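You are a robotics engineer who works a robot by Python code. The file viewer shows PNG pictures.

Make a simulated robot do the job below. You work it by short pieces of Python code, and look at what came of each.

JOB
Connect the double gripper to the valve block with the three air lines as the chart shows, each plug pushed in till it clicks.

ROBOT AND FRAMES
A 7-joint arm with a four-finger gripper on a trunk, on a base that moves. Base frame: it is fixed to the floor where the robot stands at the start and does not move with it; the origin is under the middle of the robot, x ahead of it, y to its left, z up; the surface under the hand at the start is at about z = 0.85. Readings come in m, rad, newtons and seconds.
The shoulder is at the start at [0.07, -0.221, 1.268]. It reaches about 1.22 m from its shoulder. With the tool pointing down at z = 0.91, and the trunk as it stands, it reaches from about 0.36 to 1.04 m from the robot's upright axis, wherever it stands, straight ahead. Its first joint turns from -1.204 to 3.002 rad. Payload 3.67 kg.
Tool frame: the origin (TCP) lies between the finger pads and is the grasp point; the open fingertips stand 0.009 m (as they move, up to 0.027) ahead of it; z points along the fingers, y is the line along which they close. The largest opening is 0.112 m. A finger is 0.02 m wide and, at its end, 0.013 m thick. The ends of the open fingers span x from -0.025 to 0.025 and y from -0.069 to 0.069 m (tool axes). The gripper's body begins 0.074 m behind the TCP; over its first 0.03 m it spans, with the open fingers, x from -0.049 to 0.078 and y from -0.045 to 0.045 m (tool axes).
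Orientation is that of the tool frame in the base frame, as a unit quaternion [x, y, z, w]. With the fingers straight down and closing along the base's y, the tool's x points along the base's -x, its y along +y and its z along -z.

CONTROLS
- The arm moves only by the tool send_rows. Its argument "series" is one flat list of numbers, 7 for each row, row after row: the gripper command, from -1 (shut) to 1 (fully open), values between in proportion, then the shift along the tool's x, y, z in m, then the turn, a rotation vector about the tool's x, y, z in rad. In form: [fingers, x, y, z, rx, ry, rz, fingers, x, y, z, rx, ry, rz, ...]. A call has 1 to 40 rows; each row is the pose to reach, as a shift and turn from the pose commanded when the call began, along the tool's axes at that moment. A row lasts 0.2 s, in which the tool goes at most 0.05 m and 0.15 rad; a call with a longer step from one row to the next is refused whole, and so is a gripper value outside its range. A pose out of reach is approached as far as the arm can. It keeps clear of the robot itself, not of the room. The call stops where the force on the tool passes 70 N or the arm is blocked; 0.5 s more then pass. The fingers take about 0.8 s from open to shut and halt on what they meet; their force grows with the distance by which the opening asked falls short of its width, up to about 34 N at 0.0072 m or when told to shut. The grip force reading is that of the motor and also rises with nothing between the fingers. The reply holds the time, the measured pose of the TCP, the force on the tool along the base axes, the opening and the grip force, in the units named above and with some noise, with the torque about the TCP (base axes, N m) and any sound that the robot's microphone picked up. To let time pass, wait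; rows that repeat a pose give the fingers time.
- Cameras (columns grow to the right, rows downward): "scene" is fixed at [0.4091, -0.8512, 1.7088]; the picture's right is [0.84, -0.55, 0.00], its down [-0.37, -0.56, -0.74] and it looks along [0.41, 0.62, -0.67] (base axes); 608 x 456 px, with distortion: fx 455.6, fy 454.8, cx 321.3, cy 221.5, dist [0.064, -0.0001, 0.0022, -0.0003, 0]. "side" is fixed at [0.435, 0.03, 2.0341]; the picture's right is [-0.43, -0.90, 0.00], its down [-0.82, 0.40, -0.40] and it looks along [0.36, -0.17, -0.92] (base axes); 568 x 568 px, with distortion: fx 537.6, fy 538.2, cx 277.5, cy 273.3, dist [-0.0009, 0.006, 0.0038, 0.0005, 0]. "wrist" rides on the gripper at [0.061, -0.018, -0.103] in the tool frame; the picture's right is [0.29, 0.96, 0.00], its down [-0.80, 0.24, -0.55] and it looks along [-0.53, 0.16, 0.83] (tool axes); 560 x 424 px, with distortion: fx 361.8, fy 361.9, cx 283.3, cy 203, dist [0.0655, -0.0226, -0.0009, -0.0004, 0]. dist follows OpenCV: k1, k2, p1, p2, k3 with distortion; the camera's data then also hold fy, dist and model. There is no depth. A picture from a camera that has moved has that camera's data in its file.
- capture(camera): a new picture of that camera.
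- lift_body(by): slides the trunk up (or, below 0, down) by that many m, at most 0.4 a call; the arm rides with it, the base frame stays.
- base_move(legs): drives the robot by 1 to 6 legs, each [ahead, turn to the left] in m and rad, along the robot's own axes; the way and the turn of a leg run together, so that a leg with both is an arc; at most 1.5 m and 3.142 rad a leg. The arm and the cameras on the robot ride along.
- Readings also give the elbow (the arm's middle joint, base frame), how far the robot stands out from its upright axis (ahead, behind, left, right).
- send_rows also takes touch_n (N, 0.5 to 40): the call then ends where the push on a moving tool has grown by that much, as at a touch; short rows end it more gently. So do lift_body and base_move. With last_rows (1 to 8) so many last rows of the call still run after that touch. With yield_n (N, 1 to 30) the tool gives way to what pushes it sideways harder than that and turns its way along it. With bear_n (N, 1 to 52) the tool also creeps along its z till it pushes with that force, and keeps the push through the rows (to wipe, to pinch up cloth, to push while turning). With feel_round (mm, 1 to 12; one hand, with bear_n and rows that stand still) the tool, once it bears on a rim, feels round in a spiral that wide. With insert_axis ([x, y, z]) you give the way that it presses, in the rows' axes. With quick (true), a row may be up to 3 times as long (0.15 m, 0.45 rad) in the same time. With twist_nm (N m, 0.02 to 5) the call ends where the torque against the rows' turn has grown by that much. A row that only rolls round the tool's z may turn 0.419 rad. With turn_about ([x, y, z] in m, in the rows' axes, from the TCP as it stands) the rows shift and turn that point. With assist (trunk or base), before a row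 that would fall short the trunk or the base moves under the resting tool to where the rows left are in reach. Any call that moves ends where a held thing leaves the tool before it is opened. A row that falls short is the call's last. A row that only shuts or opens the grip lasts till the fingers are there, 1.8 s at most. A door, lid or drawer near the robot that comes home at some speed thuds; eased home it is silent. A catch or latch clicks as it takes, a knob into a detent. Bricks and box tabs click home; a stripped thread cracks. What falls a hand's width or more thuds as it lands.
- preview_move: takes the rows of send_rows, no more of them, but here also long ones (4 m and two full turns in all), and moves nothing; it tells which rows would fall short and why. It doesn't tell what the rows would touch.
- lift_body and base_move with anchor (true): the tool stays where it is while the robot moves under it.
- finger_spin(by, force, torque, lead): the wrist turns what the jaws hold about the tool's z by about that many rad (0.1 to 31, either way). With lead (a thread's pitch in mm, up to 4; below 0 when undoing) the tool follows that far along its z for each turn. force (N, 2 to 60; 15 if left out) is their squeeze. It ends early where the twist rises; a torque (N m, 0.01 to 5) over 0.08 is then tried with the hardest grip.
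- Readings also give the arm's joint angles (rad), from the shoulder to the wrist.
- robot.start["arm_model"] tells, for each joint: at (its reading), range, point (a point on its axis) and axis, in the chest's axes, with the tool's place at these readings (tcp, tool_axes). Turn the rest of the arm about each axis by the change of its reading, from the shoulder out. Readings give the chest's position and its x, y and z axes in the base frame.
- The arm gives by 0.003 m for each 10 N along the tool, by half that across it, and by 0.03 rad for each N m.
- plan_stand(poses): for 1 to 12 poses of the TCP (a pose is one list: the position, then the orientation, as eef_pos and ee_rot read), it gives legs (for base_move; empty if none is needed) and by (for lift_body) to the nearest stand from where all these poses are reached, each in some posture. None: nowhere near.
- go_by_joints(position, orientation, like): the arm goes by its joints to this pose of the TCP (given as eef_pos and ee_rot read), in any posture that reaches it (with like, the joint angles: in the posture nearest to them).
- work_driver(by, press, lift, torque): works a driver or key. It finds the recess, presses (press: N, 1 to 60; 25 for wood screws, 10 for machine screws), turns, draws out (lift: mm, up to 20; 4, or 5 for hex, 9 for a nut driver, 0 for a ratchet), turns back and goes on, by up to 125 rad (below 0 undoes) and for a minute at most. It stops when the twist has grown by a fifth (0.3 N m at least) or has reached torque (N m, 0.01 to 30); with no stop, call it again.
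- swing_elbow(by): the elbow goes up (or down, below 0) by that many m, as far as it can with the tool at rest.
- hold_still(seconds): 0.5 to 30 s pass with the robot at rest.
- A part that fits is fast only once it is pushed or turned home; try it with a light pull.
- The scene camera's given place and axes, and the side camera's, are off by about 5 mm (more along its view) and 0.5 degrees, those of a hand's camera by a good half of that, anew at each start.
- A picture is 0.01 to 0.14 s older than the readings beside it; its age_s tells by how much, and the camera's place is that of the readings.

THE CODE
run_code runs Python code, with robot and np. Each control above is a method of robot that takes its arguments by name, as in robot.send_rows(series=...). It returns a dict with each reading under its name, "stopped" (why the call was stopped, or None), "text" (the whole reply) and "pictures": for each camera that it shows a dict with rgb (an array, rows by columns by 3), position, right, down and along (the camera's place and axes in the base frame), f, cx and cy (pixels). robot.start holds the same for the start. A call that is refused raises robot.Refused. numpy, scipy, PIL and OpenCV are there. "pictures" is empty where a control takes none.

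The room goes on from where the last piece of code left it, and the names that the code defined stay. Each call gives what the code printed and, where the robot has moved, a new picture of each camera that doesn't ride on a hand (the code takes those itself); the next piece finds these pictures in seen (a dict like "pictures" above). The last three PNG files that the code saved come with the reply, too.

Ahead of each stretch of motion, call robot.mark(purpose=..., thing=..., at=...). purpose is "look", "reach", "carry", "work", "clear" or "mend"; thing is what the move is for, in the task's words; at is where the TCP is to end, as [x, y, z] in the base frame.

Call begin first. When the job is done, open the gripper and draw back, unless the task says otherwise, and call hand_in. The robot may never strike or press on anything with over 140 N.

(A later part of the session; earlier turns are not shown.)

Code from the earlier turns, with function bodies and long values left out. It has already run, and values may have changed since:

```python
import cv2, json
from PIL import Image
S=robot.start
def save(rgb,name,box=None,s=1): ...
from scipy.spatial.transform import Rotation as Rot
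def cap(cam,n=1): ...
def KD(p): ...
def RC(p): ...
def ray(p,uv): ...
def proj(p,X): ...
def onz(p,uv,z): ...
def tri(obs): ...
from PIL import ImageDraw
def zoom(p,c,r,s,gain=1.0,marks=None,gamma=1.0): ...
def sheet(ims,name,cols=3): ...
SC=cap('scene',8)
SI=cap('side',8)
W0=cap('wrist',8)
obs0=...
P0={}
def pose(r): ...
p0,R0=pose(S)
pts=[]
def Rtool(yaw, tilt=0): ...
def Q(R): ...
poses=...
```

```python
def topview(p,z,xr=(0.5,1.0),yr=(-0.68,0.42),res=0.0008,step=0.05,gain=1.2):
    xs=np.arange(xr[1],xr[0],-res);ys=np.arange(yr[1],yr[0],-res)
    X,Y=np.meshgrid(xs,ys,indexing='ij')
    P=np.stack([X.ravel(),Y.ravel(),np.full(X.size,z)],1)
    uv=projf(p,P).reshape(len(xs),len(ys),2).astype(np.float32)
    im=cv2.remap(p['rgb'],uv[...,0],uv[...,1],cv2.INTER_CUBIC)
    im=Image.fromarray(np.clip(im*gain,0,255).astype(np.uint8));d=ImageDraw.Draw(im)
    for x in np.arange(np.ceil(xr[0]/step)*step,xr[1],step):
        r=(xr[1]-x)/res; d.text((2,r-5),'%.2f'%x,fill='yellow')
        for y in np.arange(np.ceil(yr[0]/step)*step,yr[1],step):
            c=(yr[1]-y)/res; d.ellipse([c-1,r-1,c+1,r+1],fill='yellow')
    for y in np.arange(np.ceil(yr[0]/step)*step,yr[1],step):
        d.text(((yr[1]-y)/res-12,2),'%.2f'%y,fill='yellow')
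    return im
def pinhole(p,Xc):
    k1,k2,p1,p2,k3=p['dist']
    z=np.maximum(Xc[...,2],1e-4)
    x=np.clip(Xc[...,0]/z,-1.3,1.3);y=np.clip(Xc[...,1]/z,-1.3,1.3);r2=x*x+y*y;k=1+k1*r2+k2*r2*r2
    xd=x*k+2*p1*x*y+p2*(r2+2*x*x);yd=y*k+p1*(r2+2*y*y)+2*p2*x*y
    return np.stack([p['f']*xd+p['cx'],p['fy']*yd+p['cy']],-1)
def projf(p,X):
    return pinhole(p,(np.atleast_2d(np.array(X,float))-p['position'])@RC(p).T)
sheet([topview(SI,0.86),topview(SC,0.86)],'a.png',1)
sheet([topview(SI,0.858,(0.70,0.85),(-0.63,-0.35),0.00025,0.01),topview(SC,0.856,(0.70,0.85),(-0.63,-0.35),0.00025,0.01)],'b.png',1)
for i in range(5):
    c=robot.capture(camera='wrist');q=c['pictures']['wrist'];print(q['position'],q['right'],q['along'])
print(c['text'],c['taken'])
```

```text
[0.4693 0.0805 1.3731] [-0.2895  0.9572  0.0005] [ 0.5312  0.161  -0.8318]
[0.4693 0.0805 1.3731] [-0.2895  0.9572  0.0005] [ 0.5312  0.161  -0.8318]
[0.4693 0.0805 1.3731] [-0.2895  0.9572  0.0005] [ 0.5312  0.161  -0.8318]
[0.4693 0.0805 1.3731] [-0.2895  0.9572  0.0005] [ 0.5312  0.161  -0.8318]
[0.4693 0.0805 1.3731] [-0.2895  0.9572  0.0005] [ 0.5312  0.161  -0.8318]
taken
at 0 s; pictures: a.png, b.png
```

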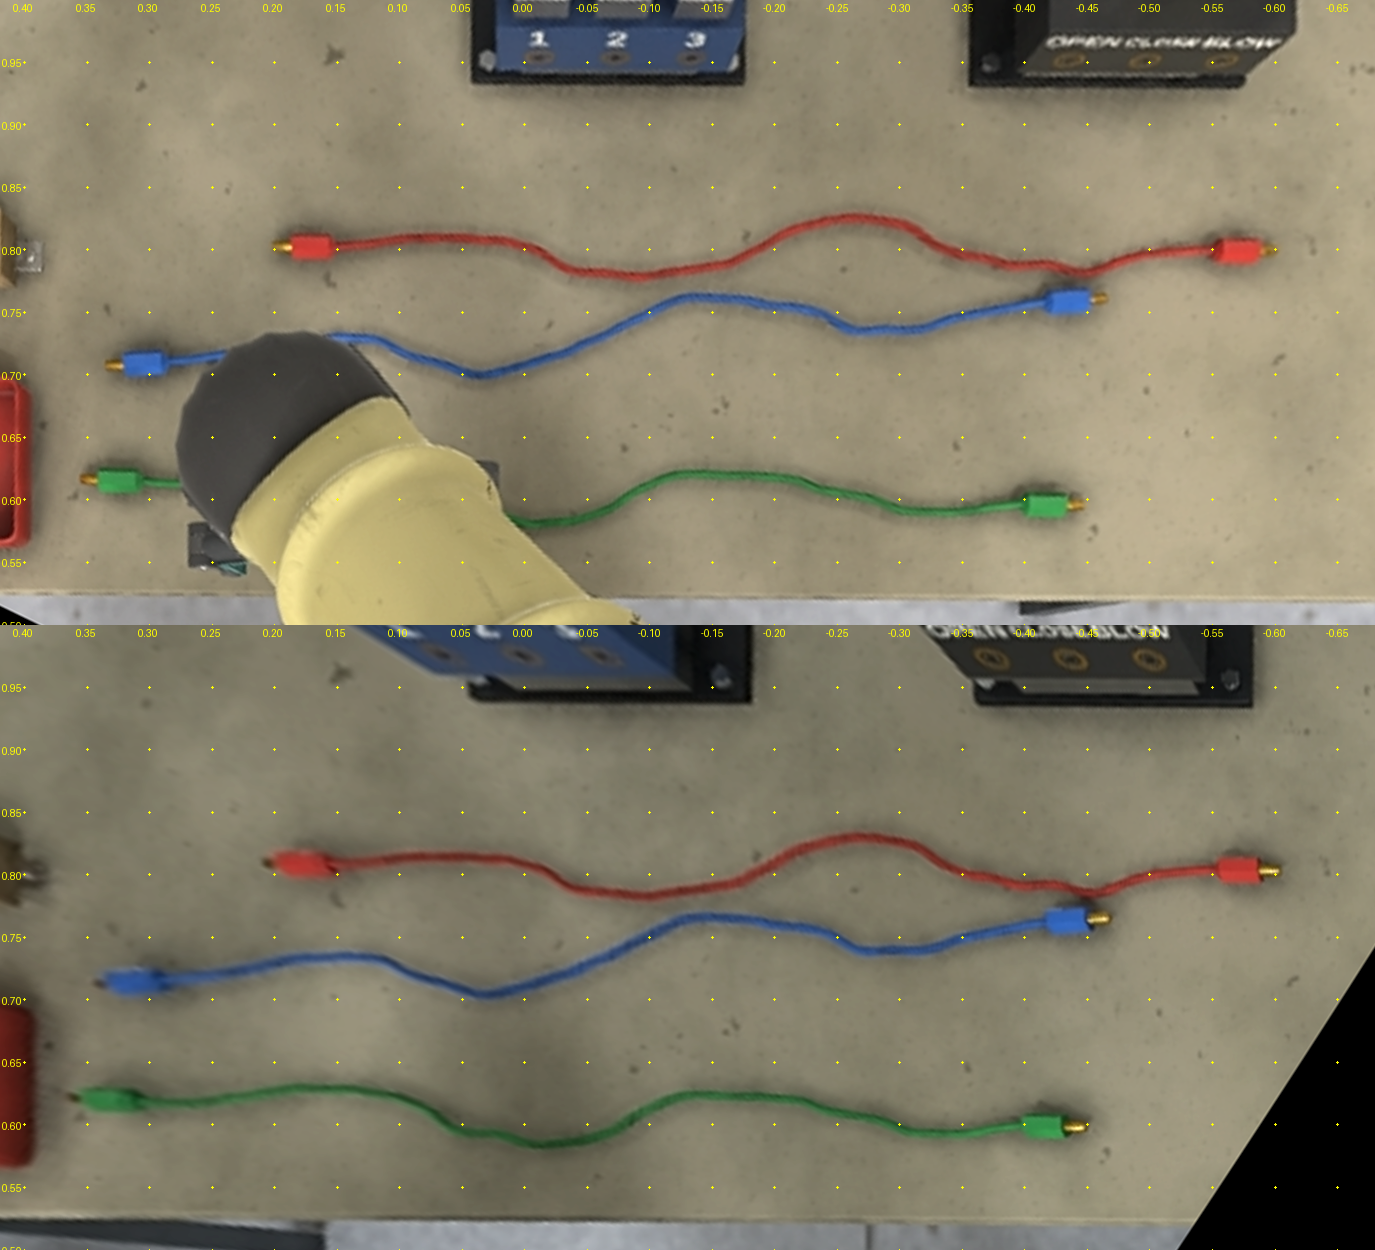

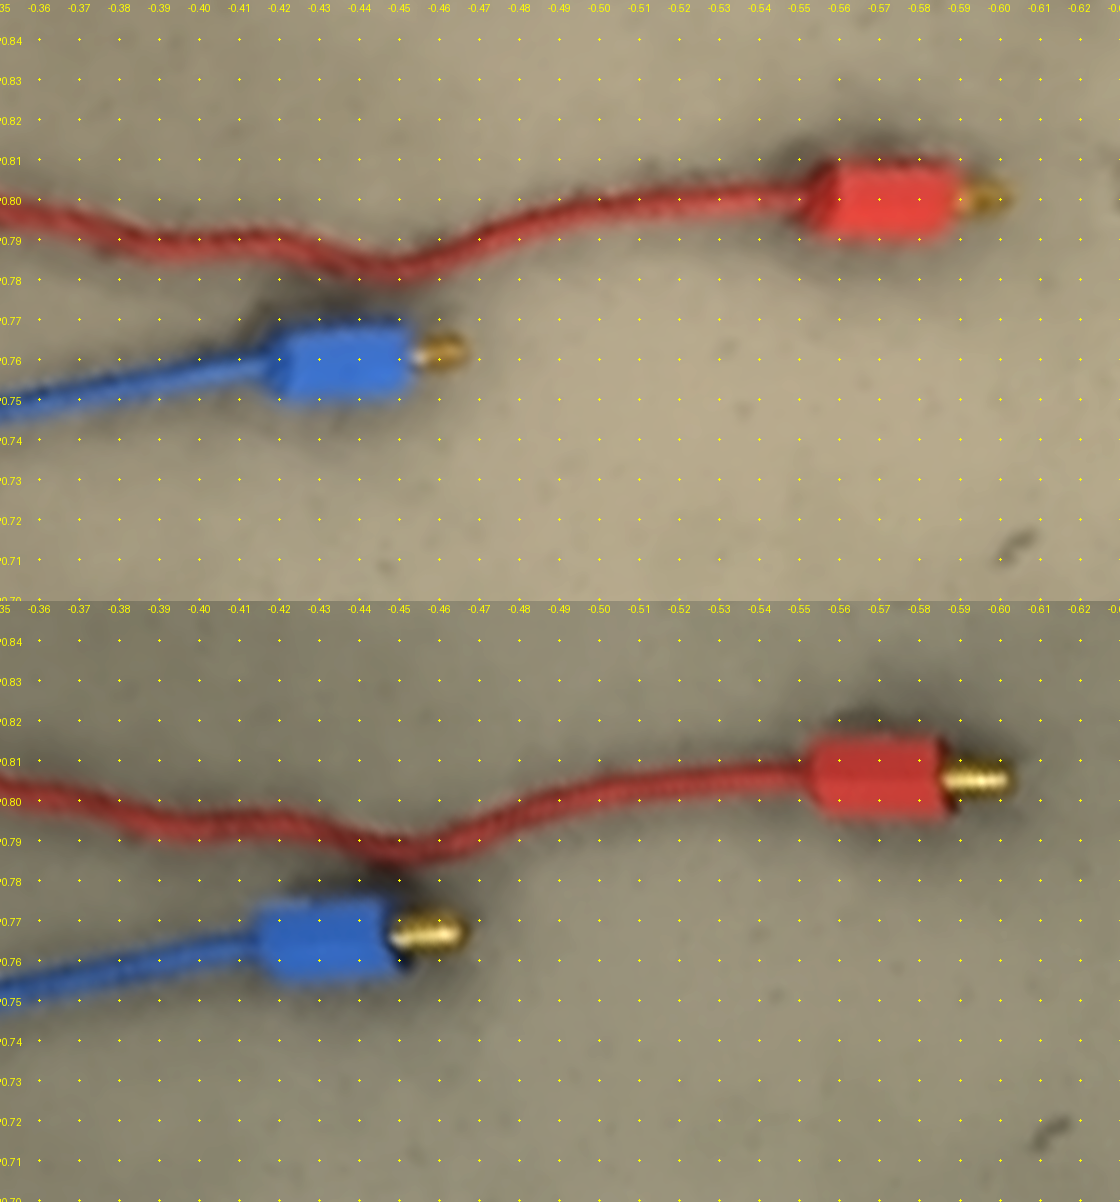

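```python
from math import comb
CMD={'p':np.array([0.5285,0.099,1.267]),'R':Rtool(0,0),'s':np.array([0.5285,0.099,1.267,0,0,0.112])}
CMD['p']=p0.copy();CMD['s'][:3]=p0
LOG=[]
def g_of(o): return float(np.clip(o/0.112*2-1,-1,1))
def rows_of(states):
    out=[]
    for s in states:
        R=Rtool(s[3],s[4])
        out+=[g_of(s[5])]+list(CMD['R'].T@(s[:3]-CMD['p']))+list(Rot.from_matrix(CMD['R'].T@R).as_rotvec())
    return [float(v) for v in out]
def plan(ctrl,v=0.044,w=0.135,ramp=3,nmin=2):
    C=np.array([CMD['s']]+[list(c) for c in ctrl],float);n=len(C)-1
    t=np.linspace(0,1,600)[:,None]
    B=sum(comb(n,i)*t**i*(1-t)**(n-i)*C[i] for i in range(n+1))
    d=np.diff(B,axis=0)
    c=np.maximum(np.linalg.norm(d[:,:3],axis=1)/v,np.radians(np.linalg.norm(d[:,3:5],axis=1))/w)+1e-9
    L=np.r_[0,np.cumsum(c)]
    N=nmin
    while True:
        k=np.arange(N);sp=np.minimum(1,np.minimum(k+.7,N-k-.3)/ramp)
        if sp.sum()>=L[-1]:break
        N+=1
    u=np.cumsum(sp)/sp.sum()*L[-1]
    return np.array([[np.interp(x,L,B[:,j]) for j in range(6)] for x in u])
def show(r):
    p,R=pose(r);f=-R[:,0]
    print('t',r['time'],'p',p,'yaw %.1f'%np.degrees(np.arctan2(f[1],f[0])),'z',R[:,2],'F',r['contact_force'],'T',r['wrist_torque'],'open',r['opening'],r['gripper_force'],'stop',r['stopped'])
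    ex=[l for l in r['text'].split('\n') if l.split(':')[0] not in('time','eef_pos','ee_rot','contact_force','wrist_torque','opening','gripper_force','elbow','stands out','chest axes','robot x, y, heading','trunk travel left (down, up)')]
    print('   ',ex)
def send(states,**kw):
    global LAST
    states=np.array(states,float)
    r=robot.send_rows(series=rows_of(states),**kw)
    s=states[-1].copy()
    if r['stopped'] or any(k in kw for k in('bear_n','yield_n')):
        s[:3]=r['eef_pos']
    CMD['s']=s;CMD['p']=s[:3].copy();CMD['R']=Rtool(s[3],s[4])
    LAST=r;LOG.append(r);show(r);return r
def hd(yaw): return np.array([np.cos(np.radians(yaw)),np.sin(np.radians(yaw)),0])
yaw=93.5
G=P0['bL']-0.015*hd(yaw);G[2]=0.884
st=plan([[0.62,0.19,1.22,35,0,0.09],[G[0],G[1],1.10,yaw,0,0.04],[G[0],G[1],0.945,yaw,0,0.04]])
print(len(st),robot.preview_move(series=rows_of(st))['text'])
robot.mark(purpose='reach',thing='blue air line, plug for valve 3',at=[float(v) for v in G])
r=send(st)
W1=cap('wrist',6);W1['r']=r
print(r['pictures'].keys(),W1['position'],W1['right'],W1['along'])
sheet([zoom(W1,(280,212),(280,212),2,1.2,marks=projf(W1,[P0['bL'],P0['bLt'],P0['gL'],P0['gLt']]))],'a.png',1)
```

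```text
16 every row is in reach
t 3.7 p [0.7106 0.2895 0.9451] yaw 93.5 z [-0.0057 -0.0002 -1.    ] F [0.6, 0.2, -0.7] T [-0.04, -0.01, 0.01] open 0.041 0.2 stop None
    ['joint angles: [2.004, -0.281, 0.759, 1.347, -0.766, -0.89, -0.49]', "joints allow a turn about the tool's z of: [0.698, -2.618]", 'chest position: [0.0005, 0.0007, 1.2678]']
dict_keys([]) [0.7363 0.2312 1.0503] [-0.9384 -0.3455  0.0043] [-0.195   0.5195 -0.8319]
at 4 s; pictures: scene, side, a.png
```

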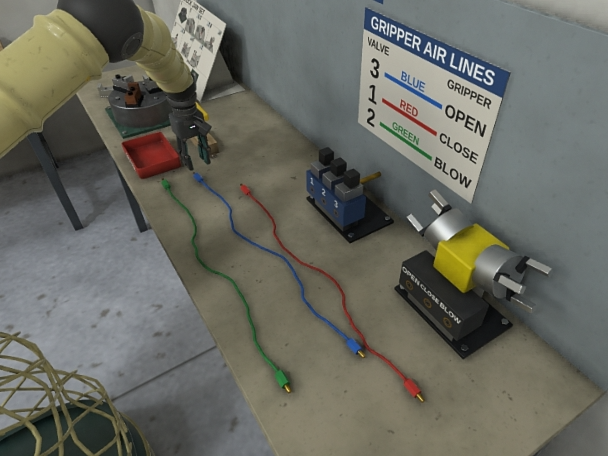

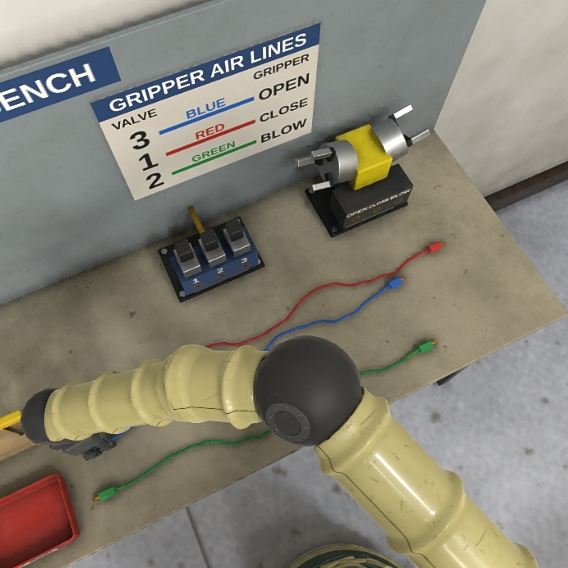

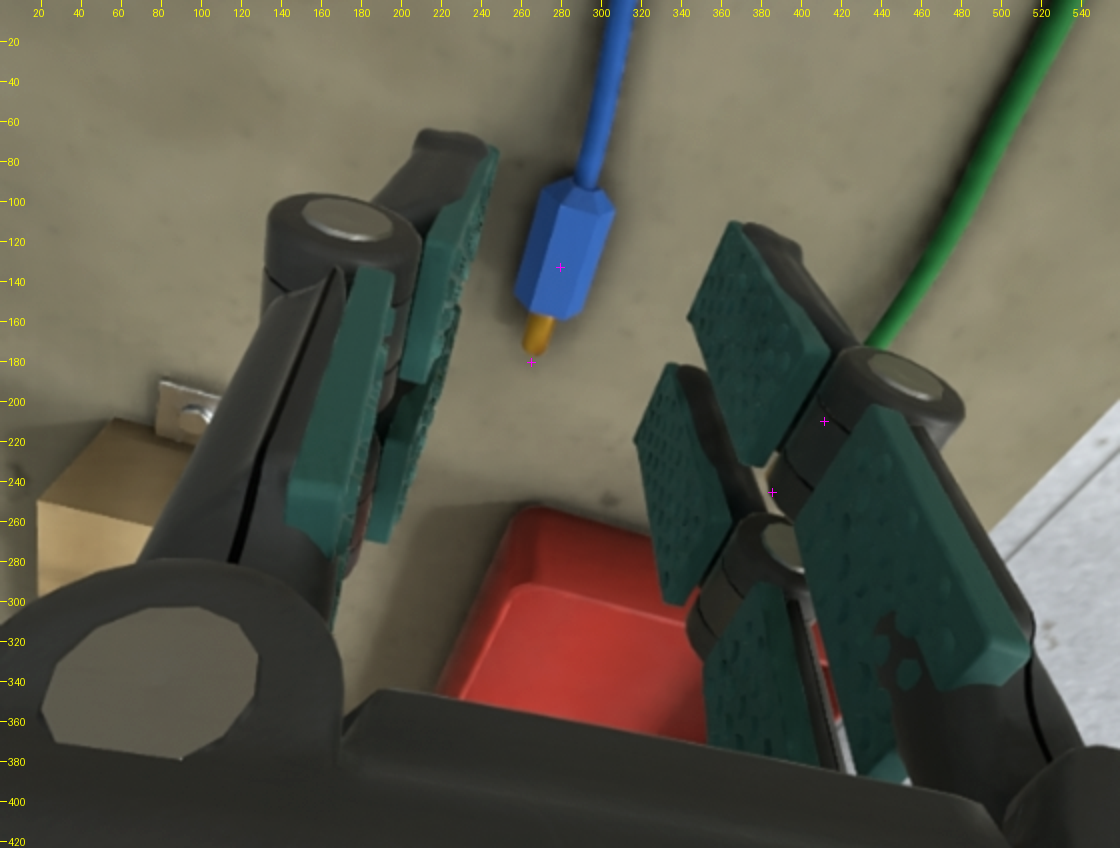

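```python
sheet([zoom(W1,(300,150),(105,95),6,1.4)],'a.png',1)
sheet([zoom(W0,(105,125),(45,90),6,1.4),zoom(W0,(445,215),(55,90),6,1.4)],'b.png',2)
kw=dict(xr=(0.56,0.86),yr=(0.12,0.44),res=0.0005,step=0.02,gain=1.4)
sheet([topview(p,0.855,**kw) for p in (W0,W1,SI,SC)],'c.png',2)
```

```text
at 4 s; pictures: a.png, b.png, c.png
```

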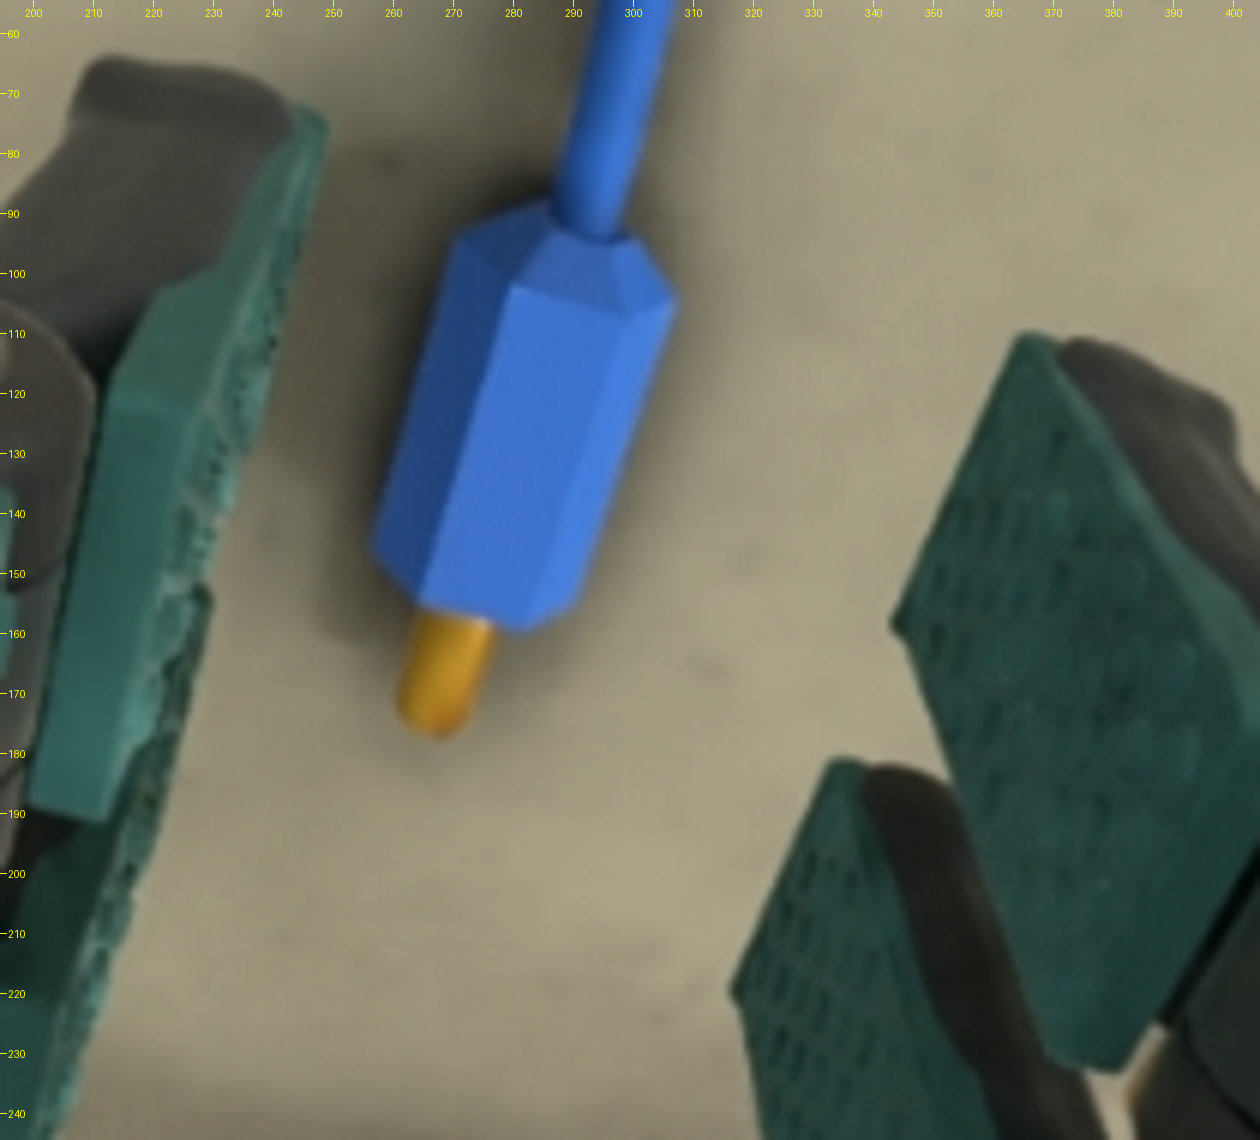

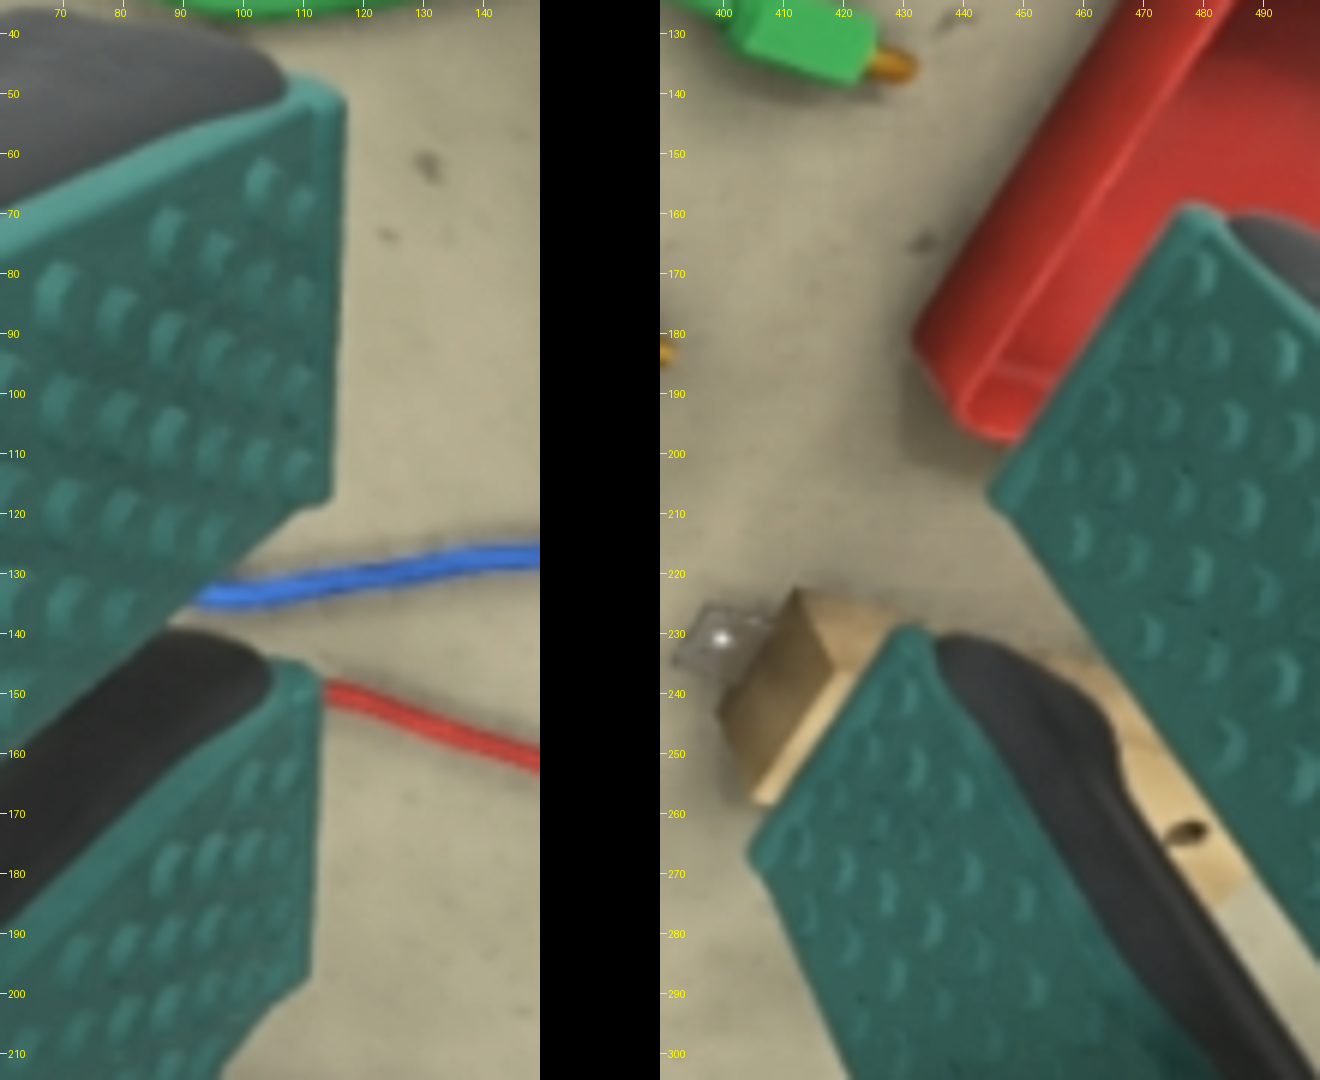

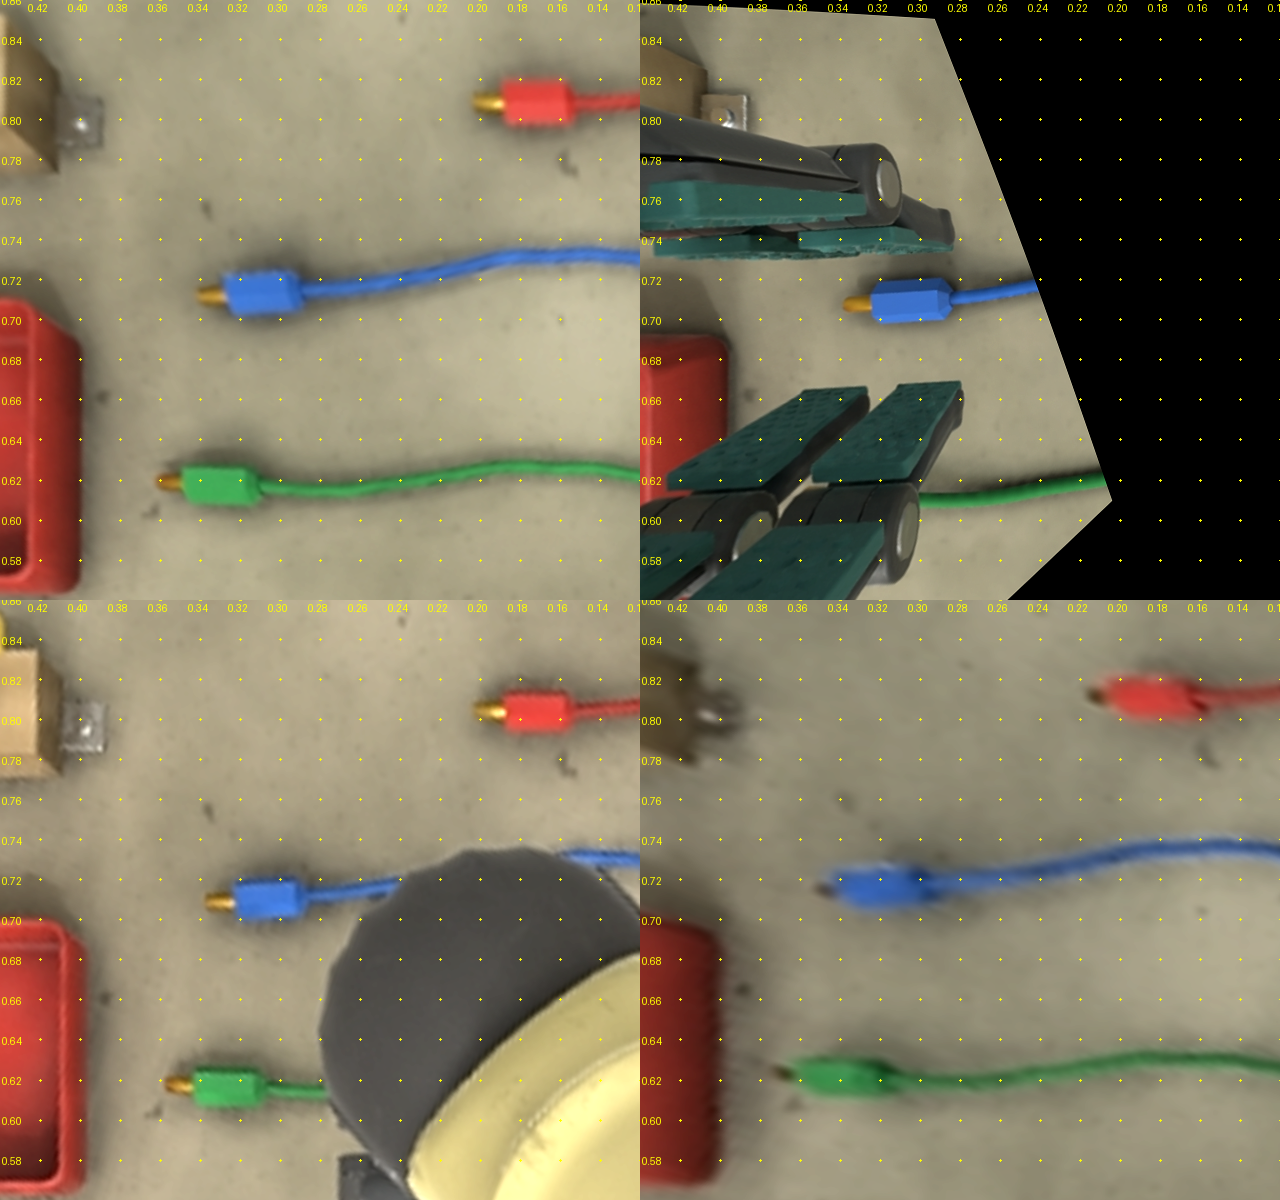

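```python
from scipy.optimize import least_squares
Mn=np.array([[0.2895,0.9572,0],[-0.7963,0.2405,-0.555],[-0.5312,0.161,0.8318]]);u,_,vt=np.linalg.svd(Mn);Mn=u@vt
cn=np.array([0.061,-0.018,-0.103])
pad=[(0,-1,0,(117.3,50.5)),(0,-1,1,(114.8,118)),(0,-1,2,(113.2,147)),(0,-1,3,(111.2,197.5)),(0,1,0,(476,158.7)),(0,1,1,(443.7,207)),(0,1,2,(428.5,229)),(0,1,3,(403.3,267)),
(1,-1,0,(249.5,74.5)),(1,-1,2,(230,153.5)),(1,1,0,(364,110)),(1,1,1,(342.7,159)),(1,1,2,(332.7,181)),(1,1,3,(316,220))]
ops=[0.1121,0.0408]
def res(x):
    c=cn+x[:3];M=Mn@Rot.from_rotvec(x[3:6]).as_matrix();a,b,z0,z1,dl=x[6:]
    e=[]
    for k,sg,j,uv in pad:
        X=np.array([[a,b,-b,-a][j],sg*(ops[k]/2+dl),[z0,z1][k]])
        e+=list((pinhole(W0,M@(X-c))-uv)/0.6)
    return np.r_[e,x[:3]/0.003,x[3:6]/0.005,dl/0.001]
f=least_squares(res,np.r_[np.zeros(6),0.025,0.005,0.005,0.025,0],x_scale=1e-3)
print(f.x,np.round(f.fun,1));print(np.sqrt(np.diag(np.linalg.inv(f.jac.T@f.jac))))
# plug corners in W1
cor={'rl':(270.2,94.3),'rtl':(279.8,102),'rtr':(298.5,107.2),'rr':(307.3,104.5),'fl':(256.2,146.2),'ftl':(264,155),'ftr':(282,160),'fr':(290.7,155.3)}
for zc in(0.861,0.864,0.867):
    X={k:onz(W1,v,zc+(0.0087 if 't' in k else 0)) for k,v in cor.items()}
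    print(zc,np.mean(list(X.values()),0),'w',np.linalg.norm(X['rl']-X['rr']),np.linalg.norm(X['fl']-X['fr']),'L',np.linalg.norm(X['rtl']-X['ftl']),np.linalg.norm(X['rl']-X['fl']))
d=sum(X['f'+k]-X['r'+k] for k in('l','tl','tr','r'));print(np.degrees(np.arctan2(d[1],d[0])))
print(tri([(W0,(391.8,183.7)),(W1,(266,177))]),tri([(W0,(433.3,165)),(W1,(304.5,249.3))]))
```

```text
[-0.0023 -0.001   0.     -0.002  -0.0008  0.001   0.025   0.0051  0.0043  0.0217  0.0004] [-0.2 -0.1 -0.2 -0.3  0.4  0.6 -0.2  0.   0.3 -0.1 -0.8  0.3  0.1 -0.   0.2 -0.4 -0.3  0.   0.6 -0.   0.3  0.  -0.2  0.   0.2  0.3 -0.2 -0.3 -0.8
 -0.3  0.  -0.4 -0.2  0.2  0.4]
[0.0005 0.0005 0.003  0.0034 0.0039 0.0018 0.0001 0.0001 0.003  0.0031 0.0002]
0.861 [0.7107 0.3023 0.8653] w 0.020277408558595125 0.020479499574724454 L 0.03064827984270595 0.030502875281713034
0.864 [0.7111 0.3011 0.8683] w 0.019956055015669716 0.020154943321559222 L 0.030139172204122856 0.03001946996821518
0.867 [0.7115 0.3    0.8714] w 0.019634701472744303 0.019830387068393986 L 0.029630064565539703 0.029536064654717333
93.98481813661692
(array([0.7082, 0.3367, 0.8614]), [array([-0.8, -0.4]), array([-0.8,  2.1])]) (array([0.6618, 0.3885, 0.8526]), [array([-0.7, -0.5]), array([-0.8,  1.6])])
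at 4 s; pictures: none, as the robot has not moved
```

```python
CT=np.array([0.0587,-0.019,-0.103]);MT=Mn@Rot.from_rotvec(f.x[3:6]).as_matrix()
WL=[]
def wcap(n=6):
    p=cap('wrist',n);p['r']=LAST;p['cmd']=CMD['s'].copy();fixcam(p);WL.append(p);return p
def fixcam(p):
    p['given']={k:p[k].copy() for k in('position','right','down','along')}
    Rt=RC(p).T@Mn;p['Rt']=Rt
    e=np.array(p['r']['eef_pos']);p['tcp']=e
    print('given-cam minus (eef+nominal): base',p['position']-e-Rt@cn,'tool',Rt.T@(p['position']-e)-cn,' eef-cmd',e-p['cmd'][:3])
    M=MT@Rt.T;p['right'],p['down'],p['along']=M;p['position']=e+Rt@CT
W0['r']=S;W0['cmd']=np.r_[p0,0,0,.112];W1['cmd']=CMD['s'].copy();fixcam(W0);fixcam(W1);WL+=[W0,W1]
s=CMD['s']
r=send(plan([[s[0]-0.0012,s[1]-0.0019,0.879,94,0,0.04]],v=0.03))
W2=wcap()
sheet([zoom(W2,(280,212),(280,212),2,1.2)],'a.png',1)
sheet([zoom(W2,(285,185),(90,90),6,1.4)],'b.png',1)
```

```text
given-cam minus (eef+nominal): base [ 0.0021 -0.0001  0.0031] tool [-0.0021 -0.0001 -0.0031]  eef-cmd [0. 0. 0.]
given-cam minus (eef+nominal): base [0.0037 0.0014 0.0022] tool [-0.0011 -0.0038 -0.0022]  eef-cmd [-0.0007 -0.0004  0.0001]
t 5.2 p [0.7118 0.2883 0.8775] yaw 94.1 z [-0.0043  0.0013 -1.    ] F [-0.1, -0.9, -0.9] T [-0.02, 0.01, 0.02] open 0.041 0.1 stop None
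    ['joint angles: [1.887, -0.283, 0.75, 1.311, -0.876, -0.862, -0.452]', "joints allow a turn about the tool's z of: [0.873, -2.618]", 'chest position: [0.0006, 0.0008, 1.2678]']
given-cam minus (eef+nominal): base [0.001  0.0006 0.0027] tool [-0.0005 -0.001  -0.0027]  eef-cmd [ 0.0017  0.0003 -0.0015]
at 5 s; pictures: scene, side, a.png, b.png
```

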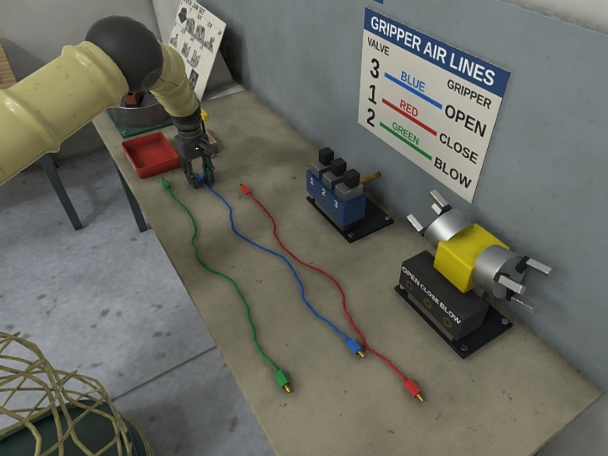

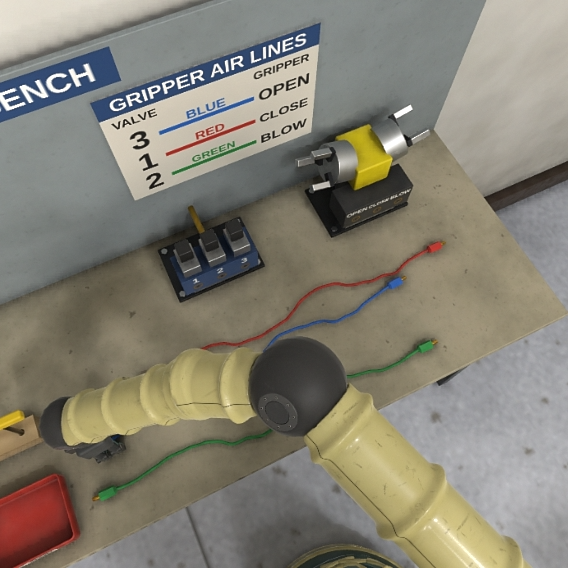

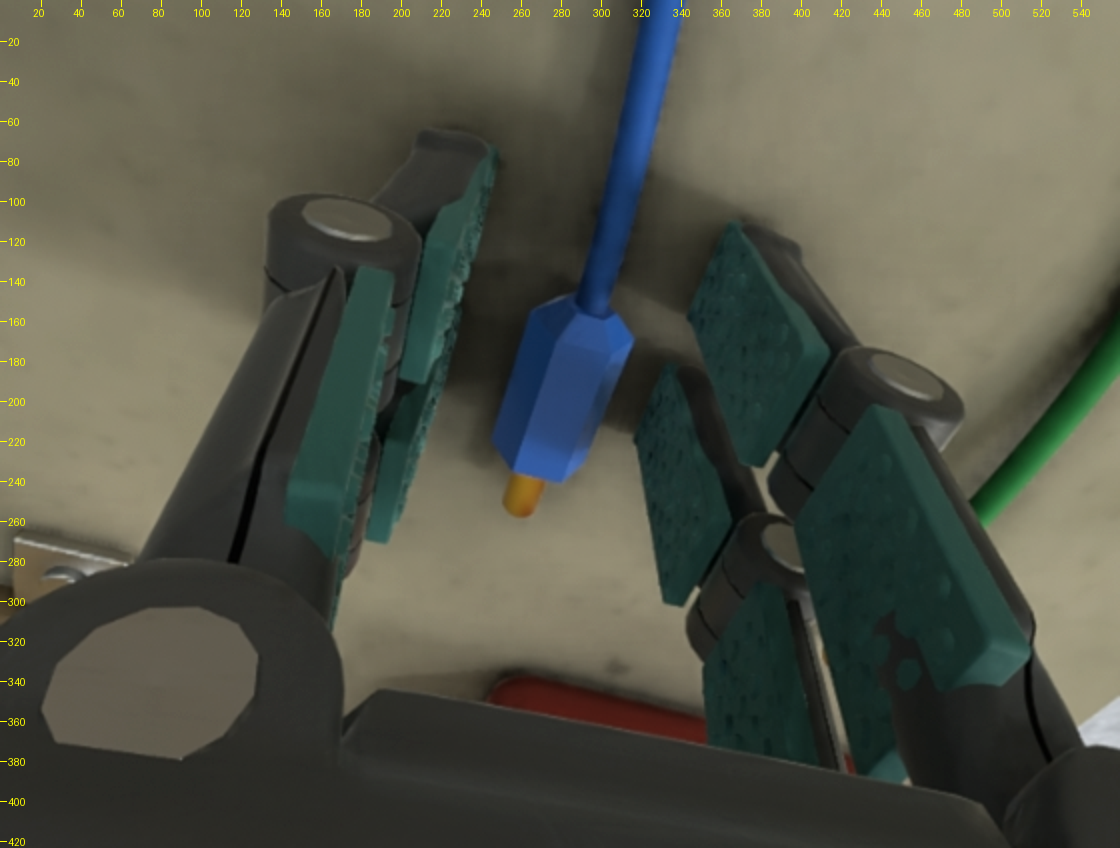

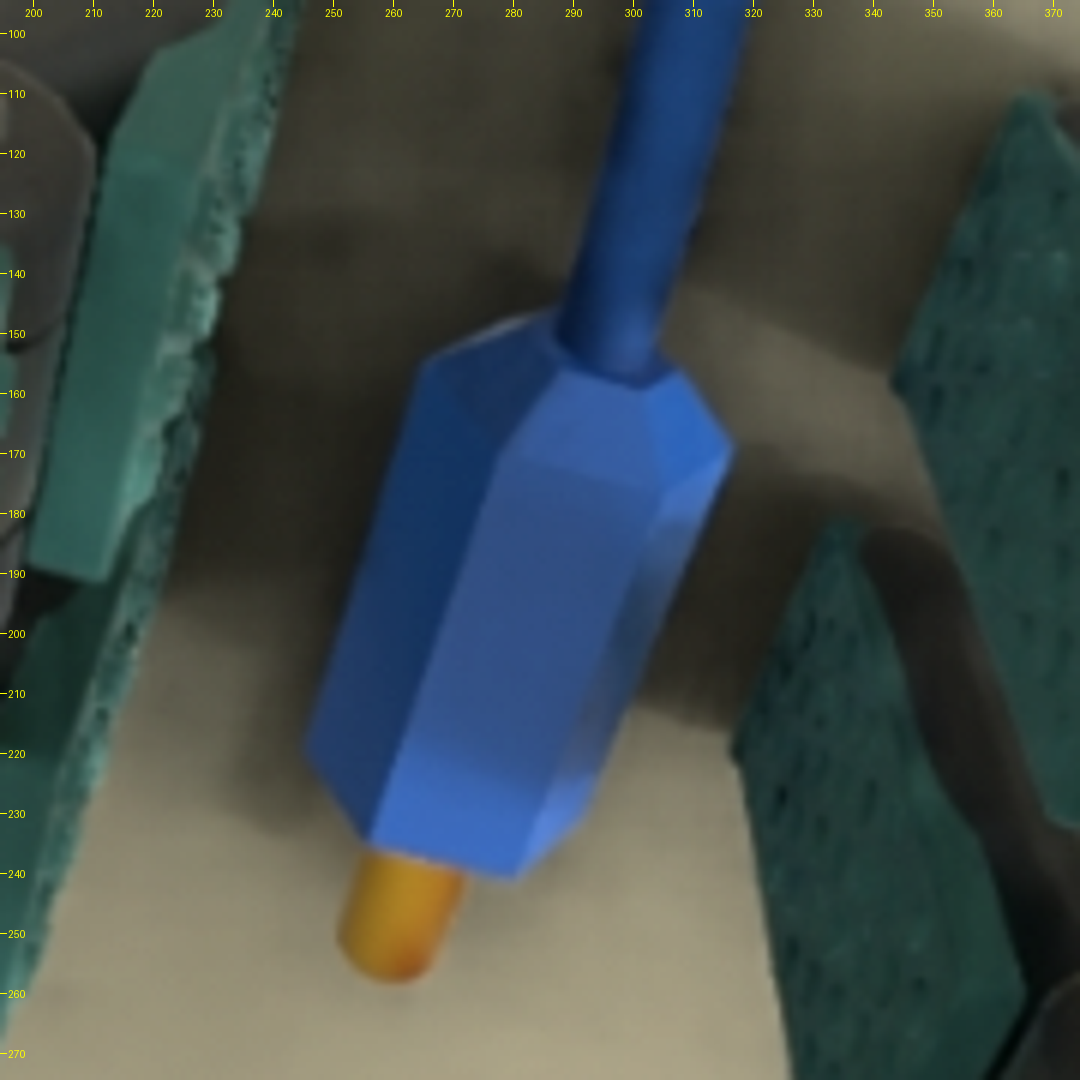

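```python
cor2={'rl':(264.7,155),'rtl':(277.3,170),'rtr':(304.8,177),'rr':(317,169),'fl':(245,220),'ftl':(255.8,235.8),'ftr':(280.3,241.2),'fr':(291.5,230.8)}
DG=np.array([-0.001,0,-0.0025])
def fixcam(p,quiet=False):
    if 'given' not in p: p['given']={k:p[k].copy() for k in('position','right','down','along')}
    g=p['given'];Rt=RC(g).T@Mn;p['Rt']=Rt
    e=np.array(p['r']['eef_pos']);p['tcp']=g['position']-Rt@cn+DG
    if not quiet: print('tcp(cam)',p['tcp'],'-eef',p['tcp']-e,'-cmd',p['tcp']-p['cmd'][:3],'z',Rt[:,2],'yaw %.2f'%np.degrees(np.arctan2(-Rt[1,0],-Rt[0,0])))
    M=MT@Rt.T;p['right'],p['down'],p['along']=M;p['position']=p['tcp']+Rt@CT
for p in WL: fixcam(p)
def hexpt(k,Rr,L):
    a={'l':180,'tl':120,'tr':60,'r':0}[k[1:]]
    return np.array([L/2*(1 if k[0]=='f' else -1),Rr*np.cos(np.radians(a)),Rr*np.sin(np.radians(a))])
def res(x):
    Rp=Rot.from_euler('ZYX',x[3:6]).as_matrix();e=[]
    for p,c in((W1,cor),(W2,cor2)):
        for k,uv in c.items(): e+=list(projf(p,x[:3]+Rp@hexpt(k,x[6],x[7])+(np.r_[x[8:10],0] if p is W1 else 0))[0]-uv)
    return np.r_[e,x[8:10]/0.001]
f2=least_squares(res,[0.71,0.3,0.86,np.radians(94),0,0,0.01,0.03,0,0],x_scale=1e-3)
print(f2.x,np.degrees(f2.x[3:6]),np.round(f2.fun,1))
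print('plug in tool',W2['Rt'].T@(f2.x[:3]-W2['tcp']))
```

```text
tcp(cam) [0.5293 0.0985 1.2676] -eef [ 0.0011 -0.0001  0.0006] -cmd [ 0.0011 -0.0001  0.0006] z [-0.0001  0.0002 -1.    ] yaw 0.00
tcp(cam) [0.7133 0.2909 0.9448] -eef [ 0.0027  0.0014 -0.0003] -cmd [ 0.002   0.001  -0.0002] z [-0.0037 -0.0016 -1.    ] yaw 93.39
tcp(cam) [0.7118 0.2889 0.8777] -eef [-0.      0.0006  0.0002] -cmd [ 0.0017  0.0009 -0.0013] z [-0.0029 -0.0018 -1.    ] yaw 94.10
[ 0.7098  0.3021  0.8631  1.6427 -0.0046  0.0004  0.0099  0.0299  0.0017  0.0006] [94.1209 -0.2657  0.0226] [ 0.2 -0.4 -0.2 -0.   0.3  0.3 -0.   0.1  0.2  0.   0.5  0.3  0.1 -0.1 -0.2 -0.1 -0.2 -0.   0.2 -0.2  0.1  0.1 -0.6  0.1 -0.  -0.3 -0.2 -0.  -0.1
  0.3  0.3  0.1  1.7  0.6]
plug in tool [-0.0134  0.001   0.0145]
at 5 s; pictures: none, as the robot has not moved
```

```python
s=CMD['s'].copy();s[:3]+=-0.0012*hd(94)+np.array([-0.001,0,0.0004]);s[5]=0
r=send([s,s,s])
W3=wcap()
sheet([zoom(W3,(280,212),(280,212),2,1.2)],'a.png',1)
sheet([zoom(W3,(285,185),(90,90),6,1.4)],'b.png',1)
```

```text
t 6.1 p [0.7105 0.2881 0.879 ] yaw 94.1 z [-0.0042 -0.0016 -1.    ] F [-0.1, 0.3, -0.6] T [0.01, 0.0, 0.0] open 0.0197 33.7 stop None
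    ['mean force: [-0.06, 0.13, 0.07]', 'joint angles: [1.89, -0.281, 0.75, 1.318, -0.876, -0.86, -0.45]', "joints allow a turn about the tool's z of: [0.873, -2.618]", 'chest position: [0.0005, 0.001, 1.2678]']
tcp(cam) [0.7109 0.2891 0.8788] -eef [ 0.0004  0.001  -0.0002] -cmd [ 0.0017  0.0023 -0.0006] z [-0.004  -0.0029 -1.    ] yaw 93.98
at 6 s; pictures: scene, side, a.png, b.png
```

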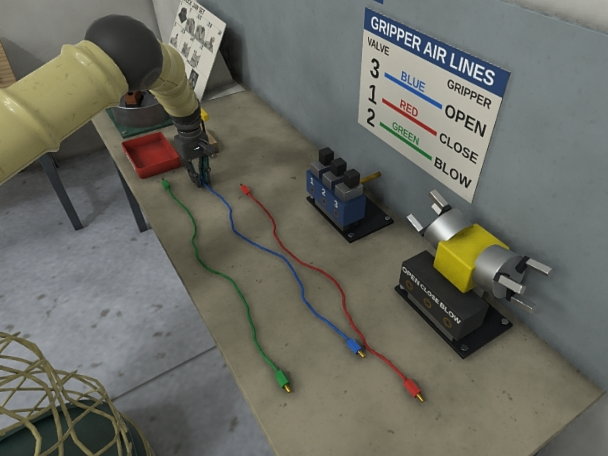

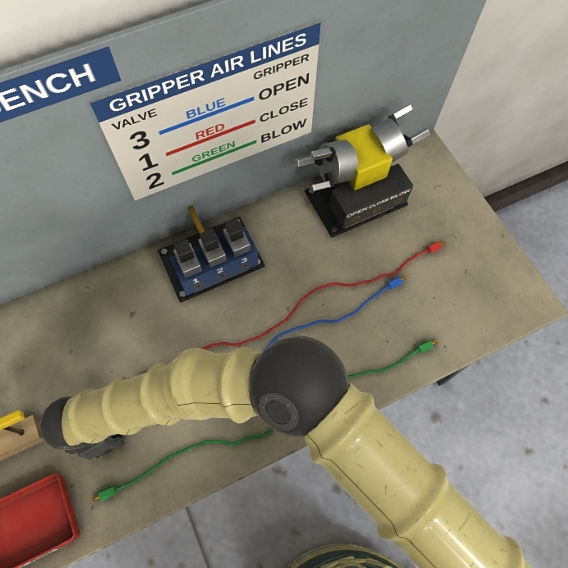

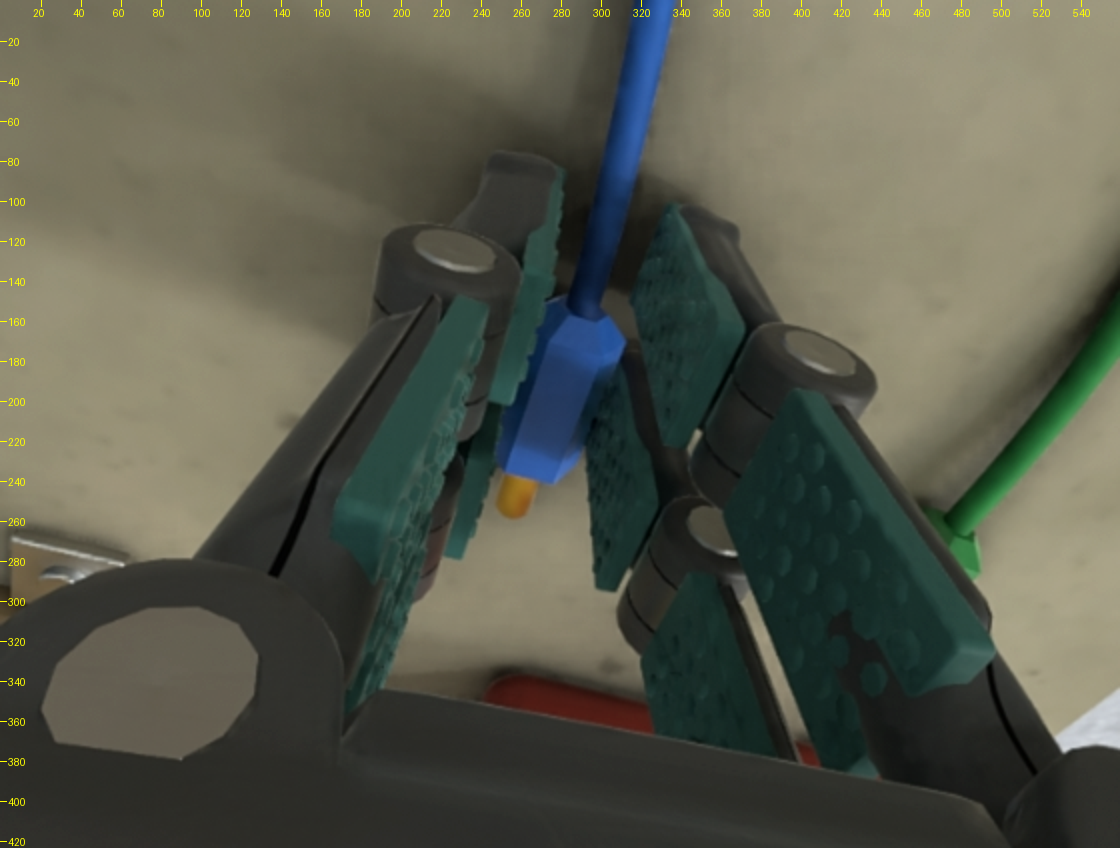

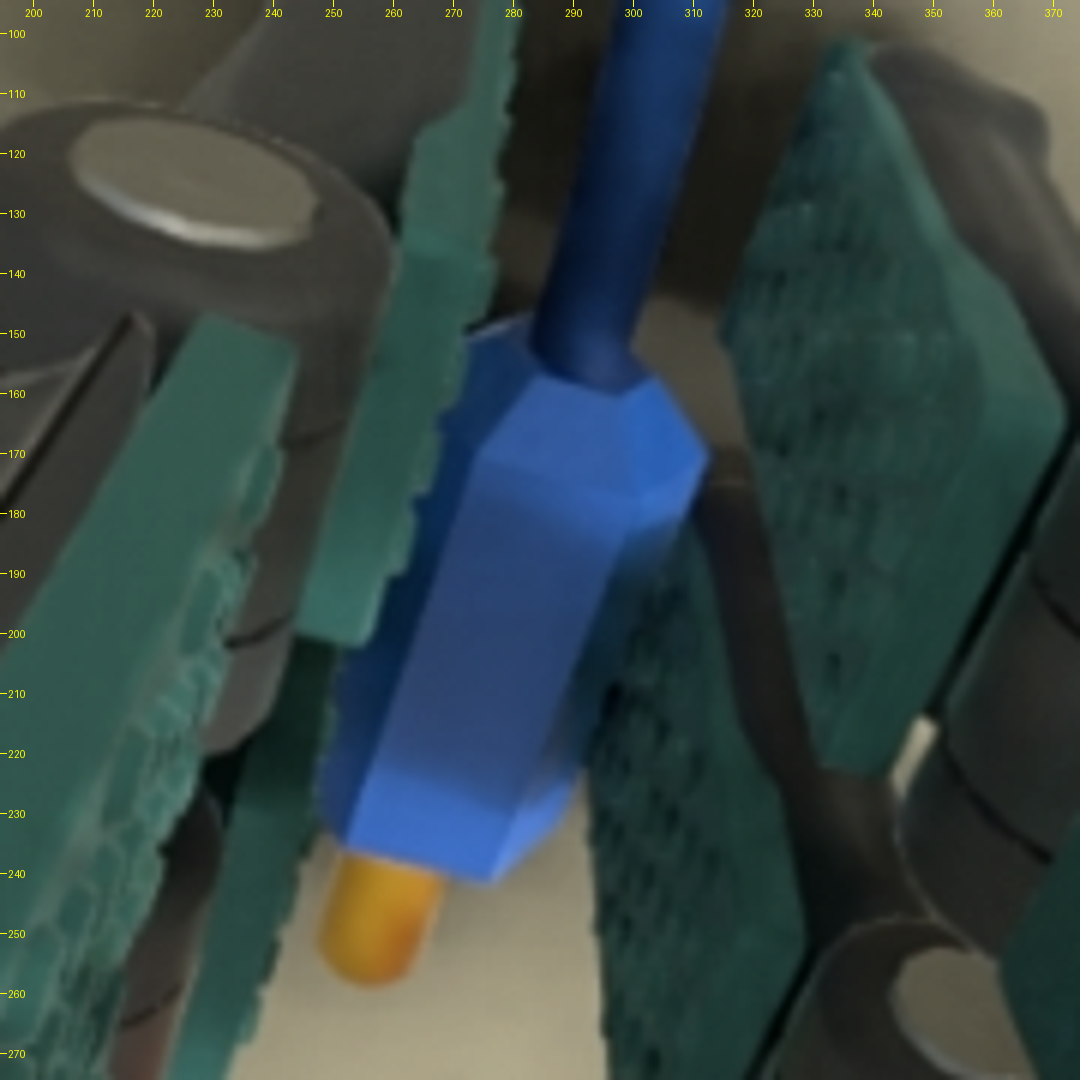

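```python
y3=-0.1255
st=plan([[0.71,0.28,1.03,90,0,0],[0.745,0.06,1.04,30,0,0],[0.78,y3,0.96,0,0,0],[0.85,y3,0.943,0,0,0]],v=0.04)
print(len(st),robot.preview_move(series=rows_of(st))['text'])
robot.mark(purpose='carry',thing='blue air line plug to valve port 3',at=[0.897,y3,0.943])
r=send(st)
W4=wcap()
sheet([zoom(W4,(280,212),(280,212),2,1.2,marks=projf(W4,[P0['3'],P0['2'],P0['1']]))],'a.png',1)
sheet([zoom(W4,(270,250),(90,100),6,1.4)],'b.png',1)
```

```text
17 every row is in reach
t 10.1 p [ 0.8522 -0.1249  0.9416] yaw -0.2 z [-0.002  0.    -1.   ] F [0.1, 0.1, -1.5] T [0.0, 0.01, 0.01] open 0.0197 34.0 stop None
    ['joint angles: [2.094, 0.106, 0.326, 1.457, -0.51, -0.737, 0.475]', "joints allow a turn about the tool's z of: [2.967, -3.84]", 'chest position: [0.0002, -0.0017, 1.2685]']
tcp(cam) [ 0.8528 -0.1239  0.9421] -eef [0.0006 0.001  0.0005] -cmd [ 0.0028  0.0016 -0.0009] z [-0.0022  0.0001 -1.    ] yaw -0.29
at 10 s; pictures: scene, side, a.png, b.png
```

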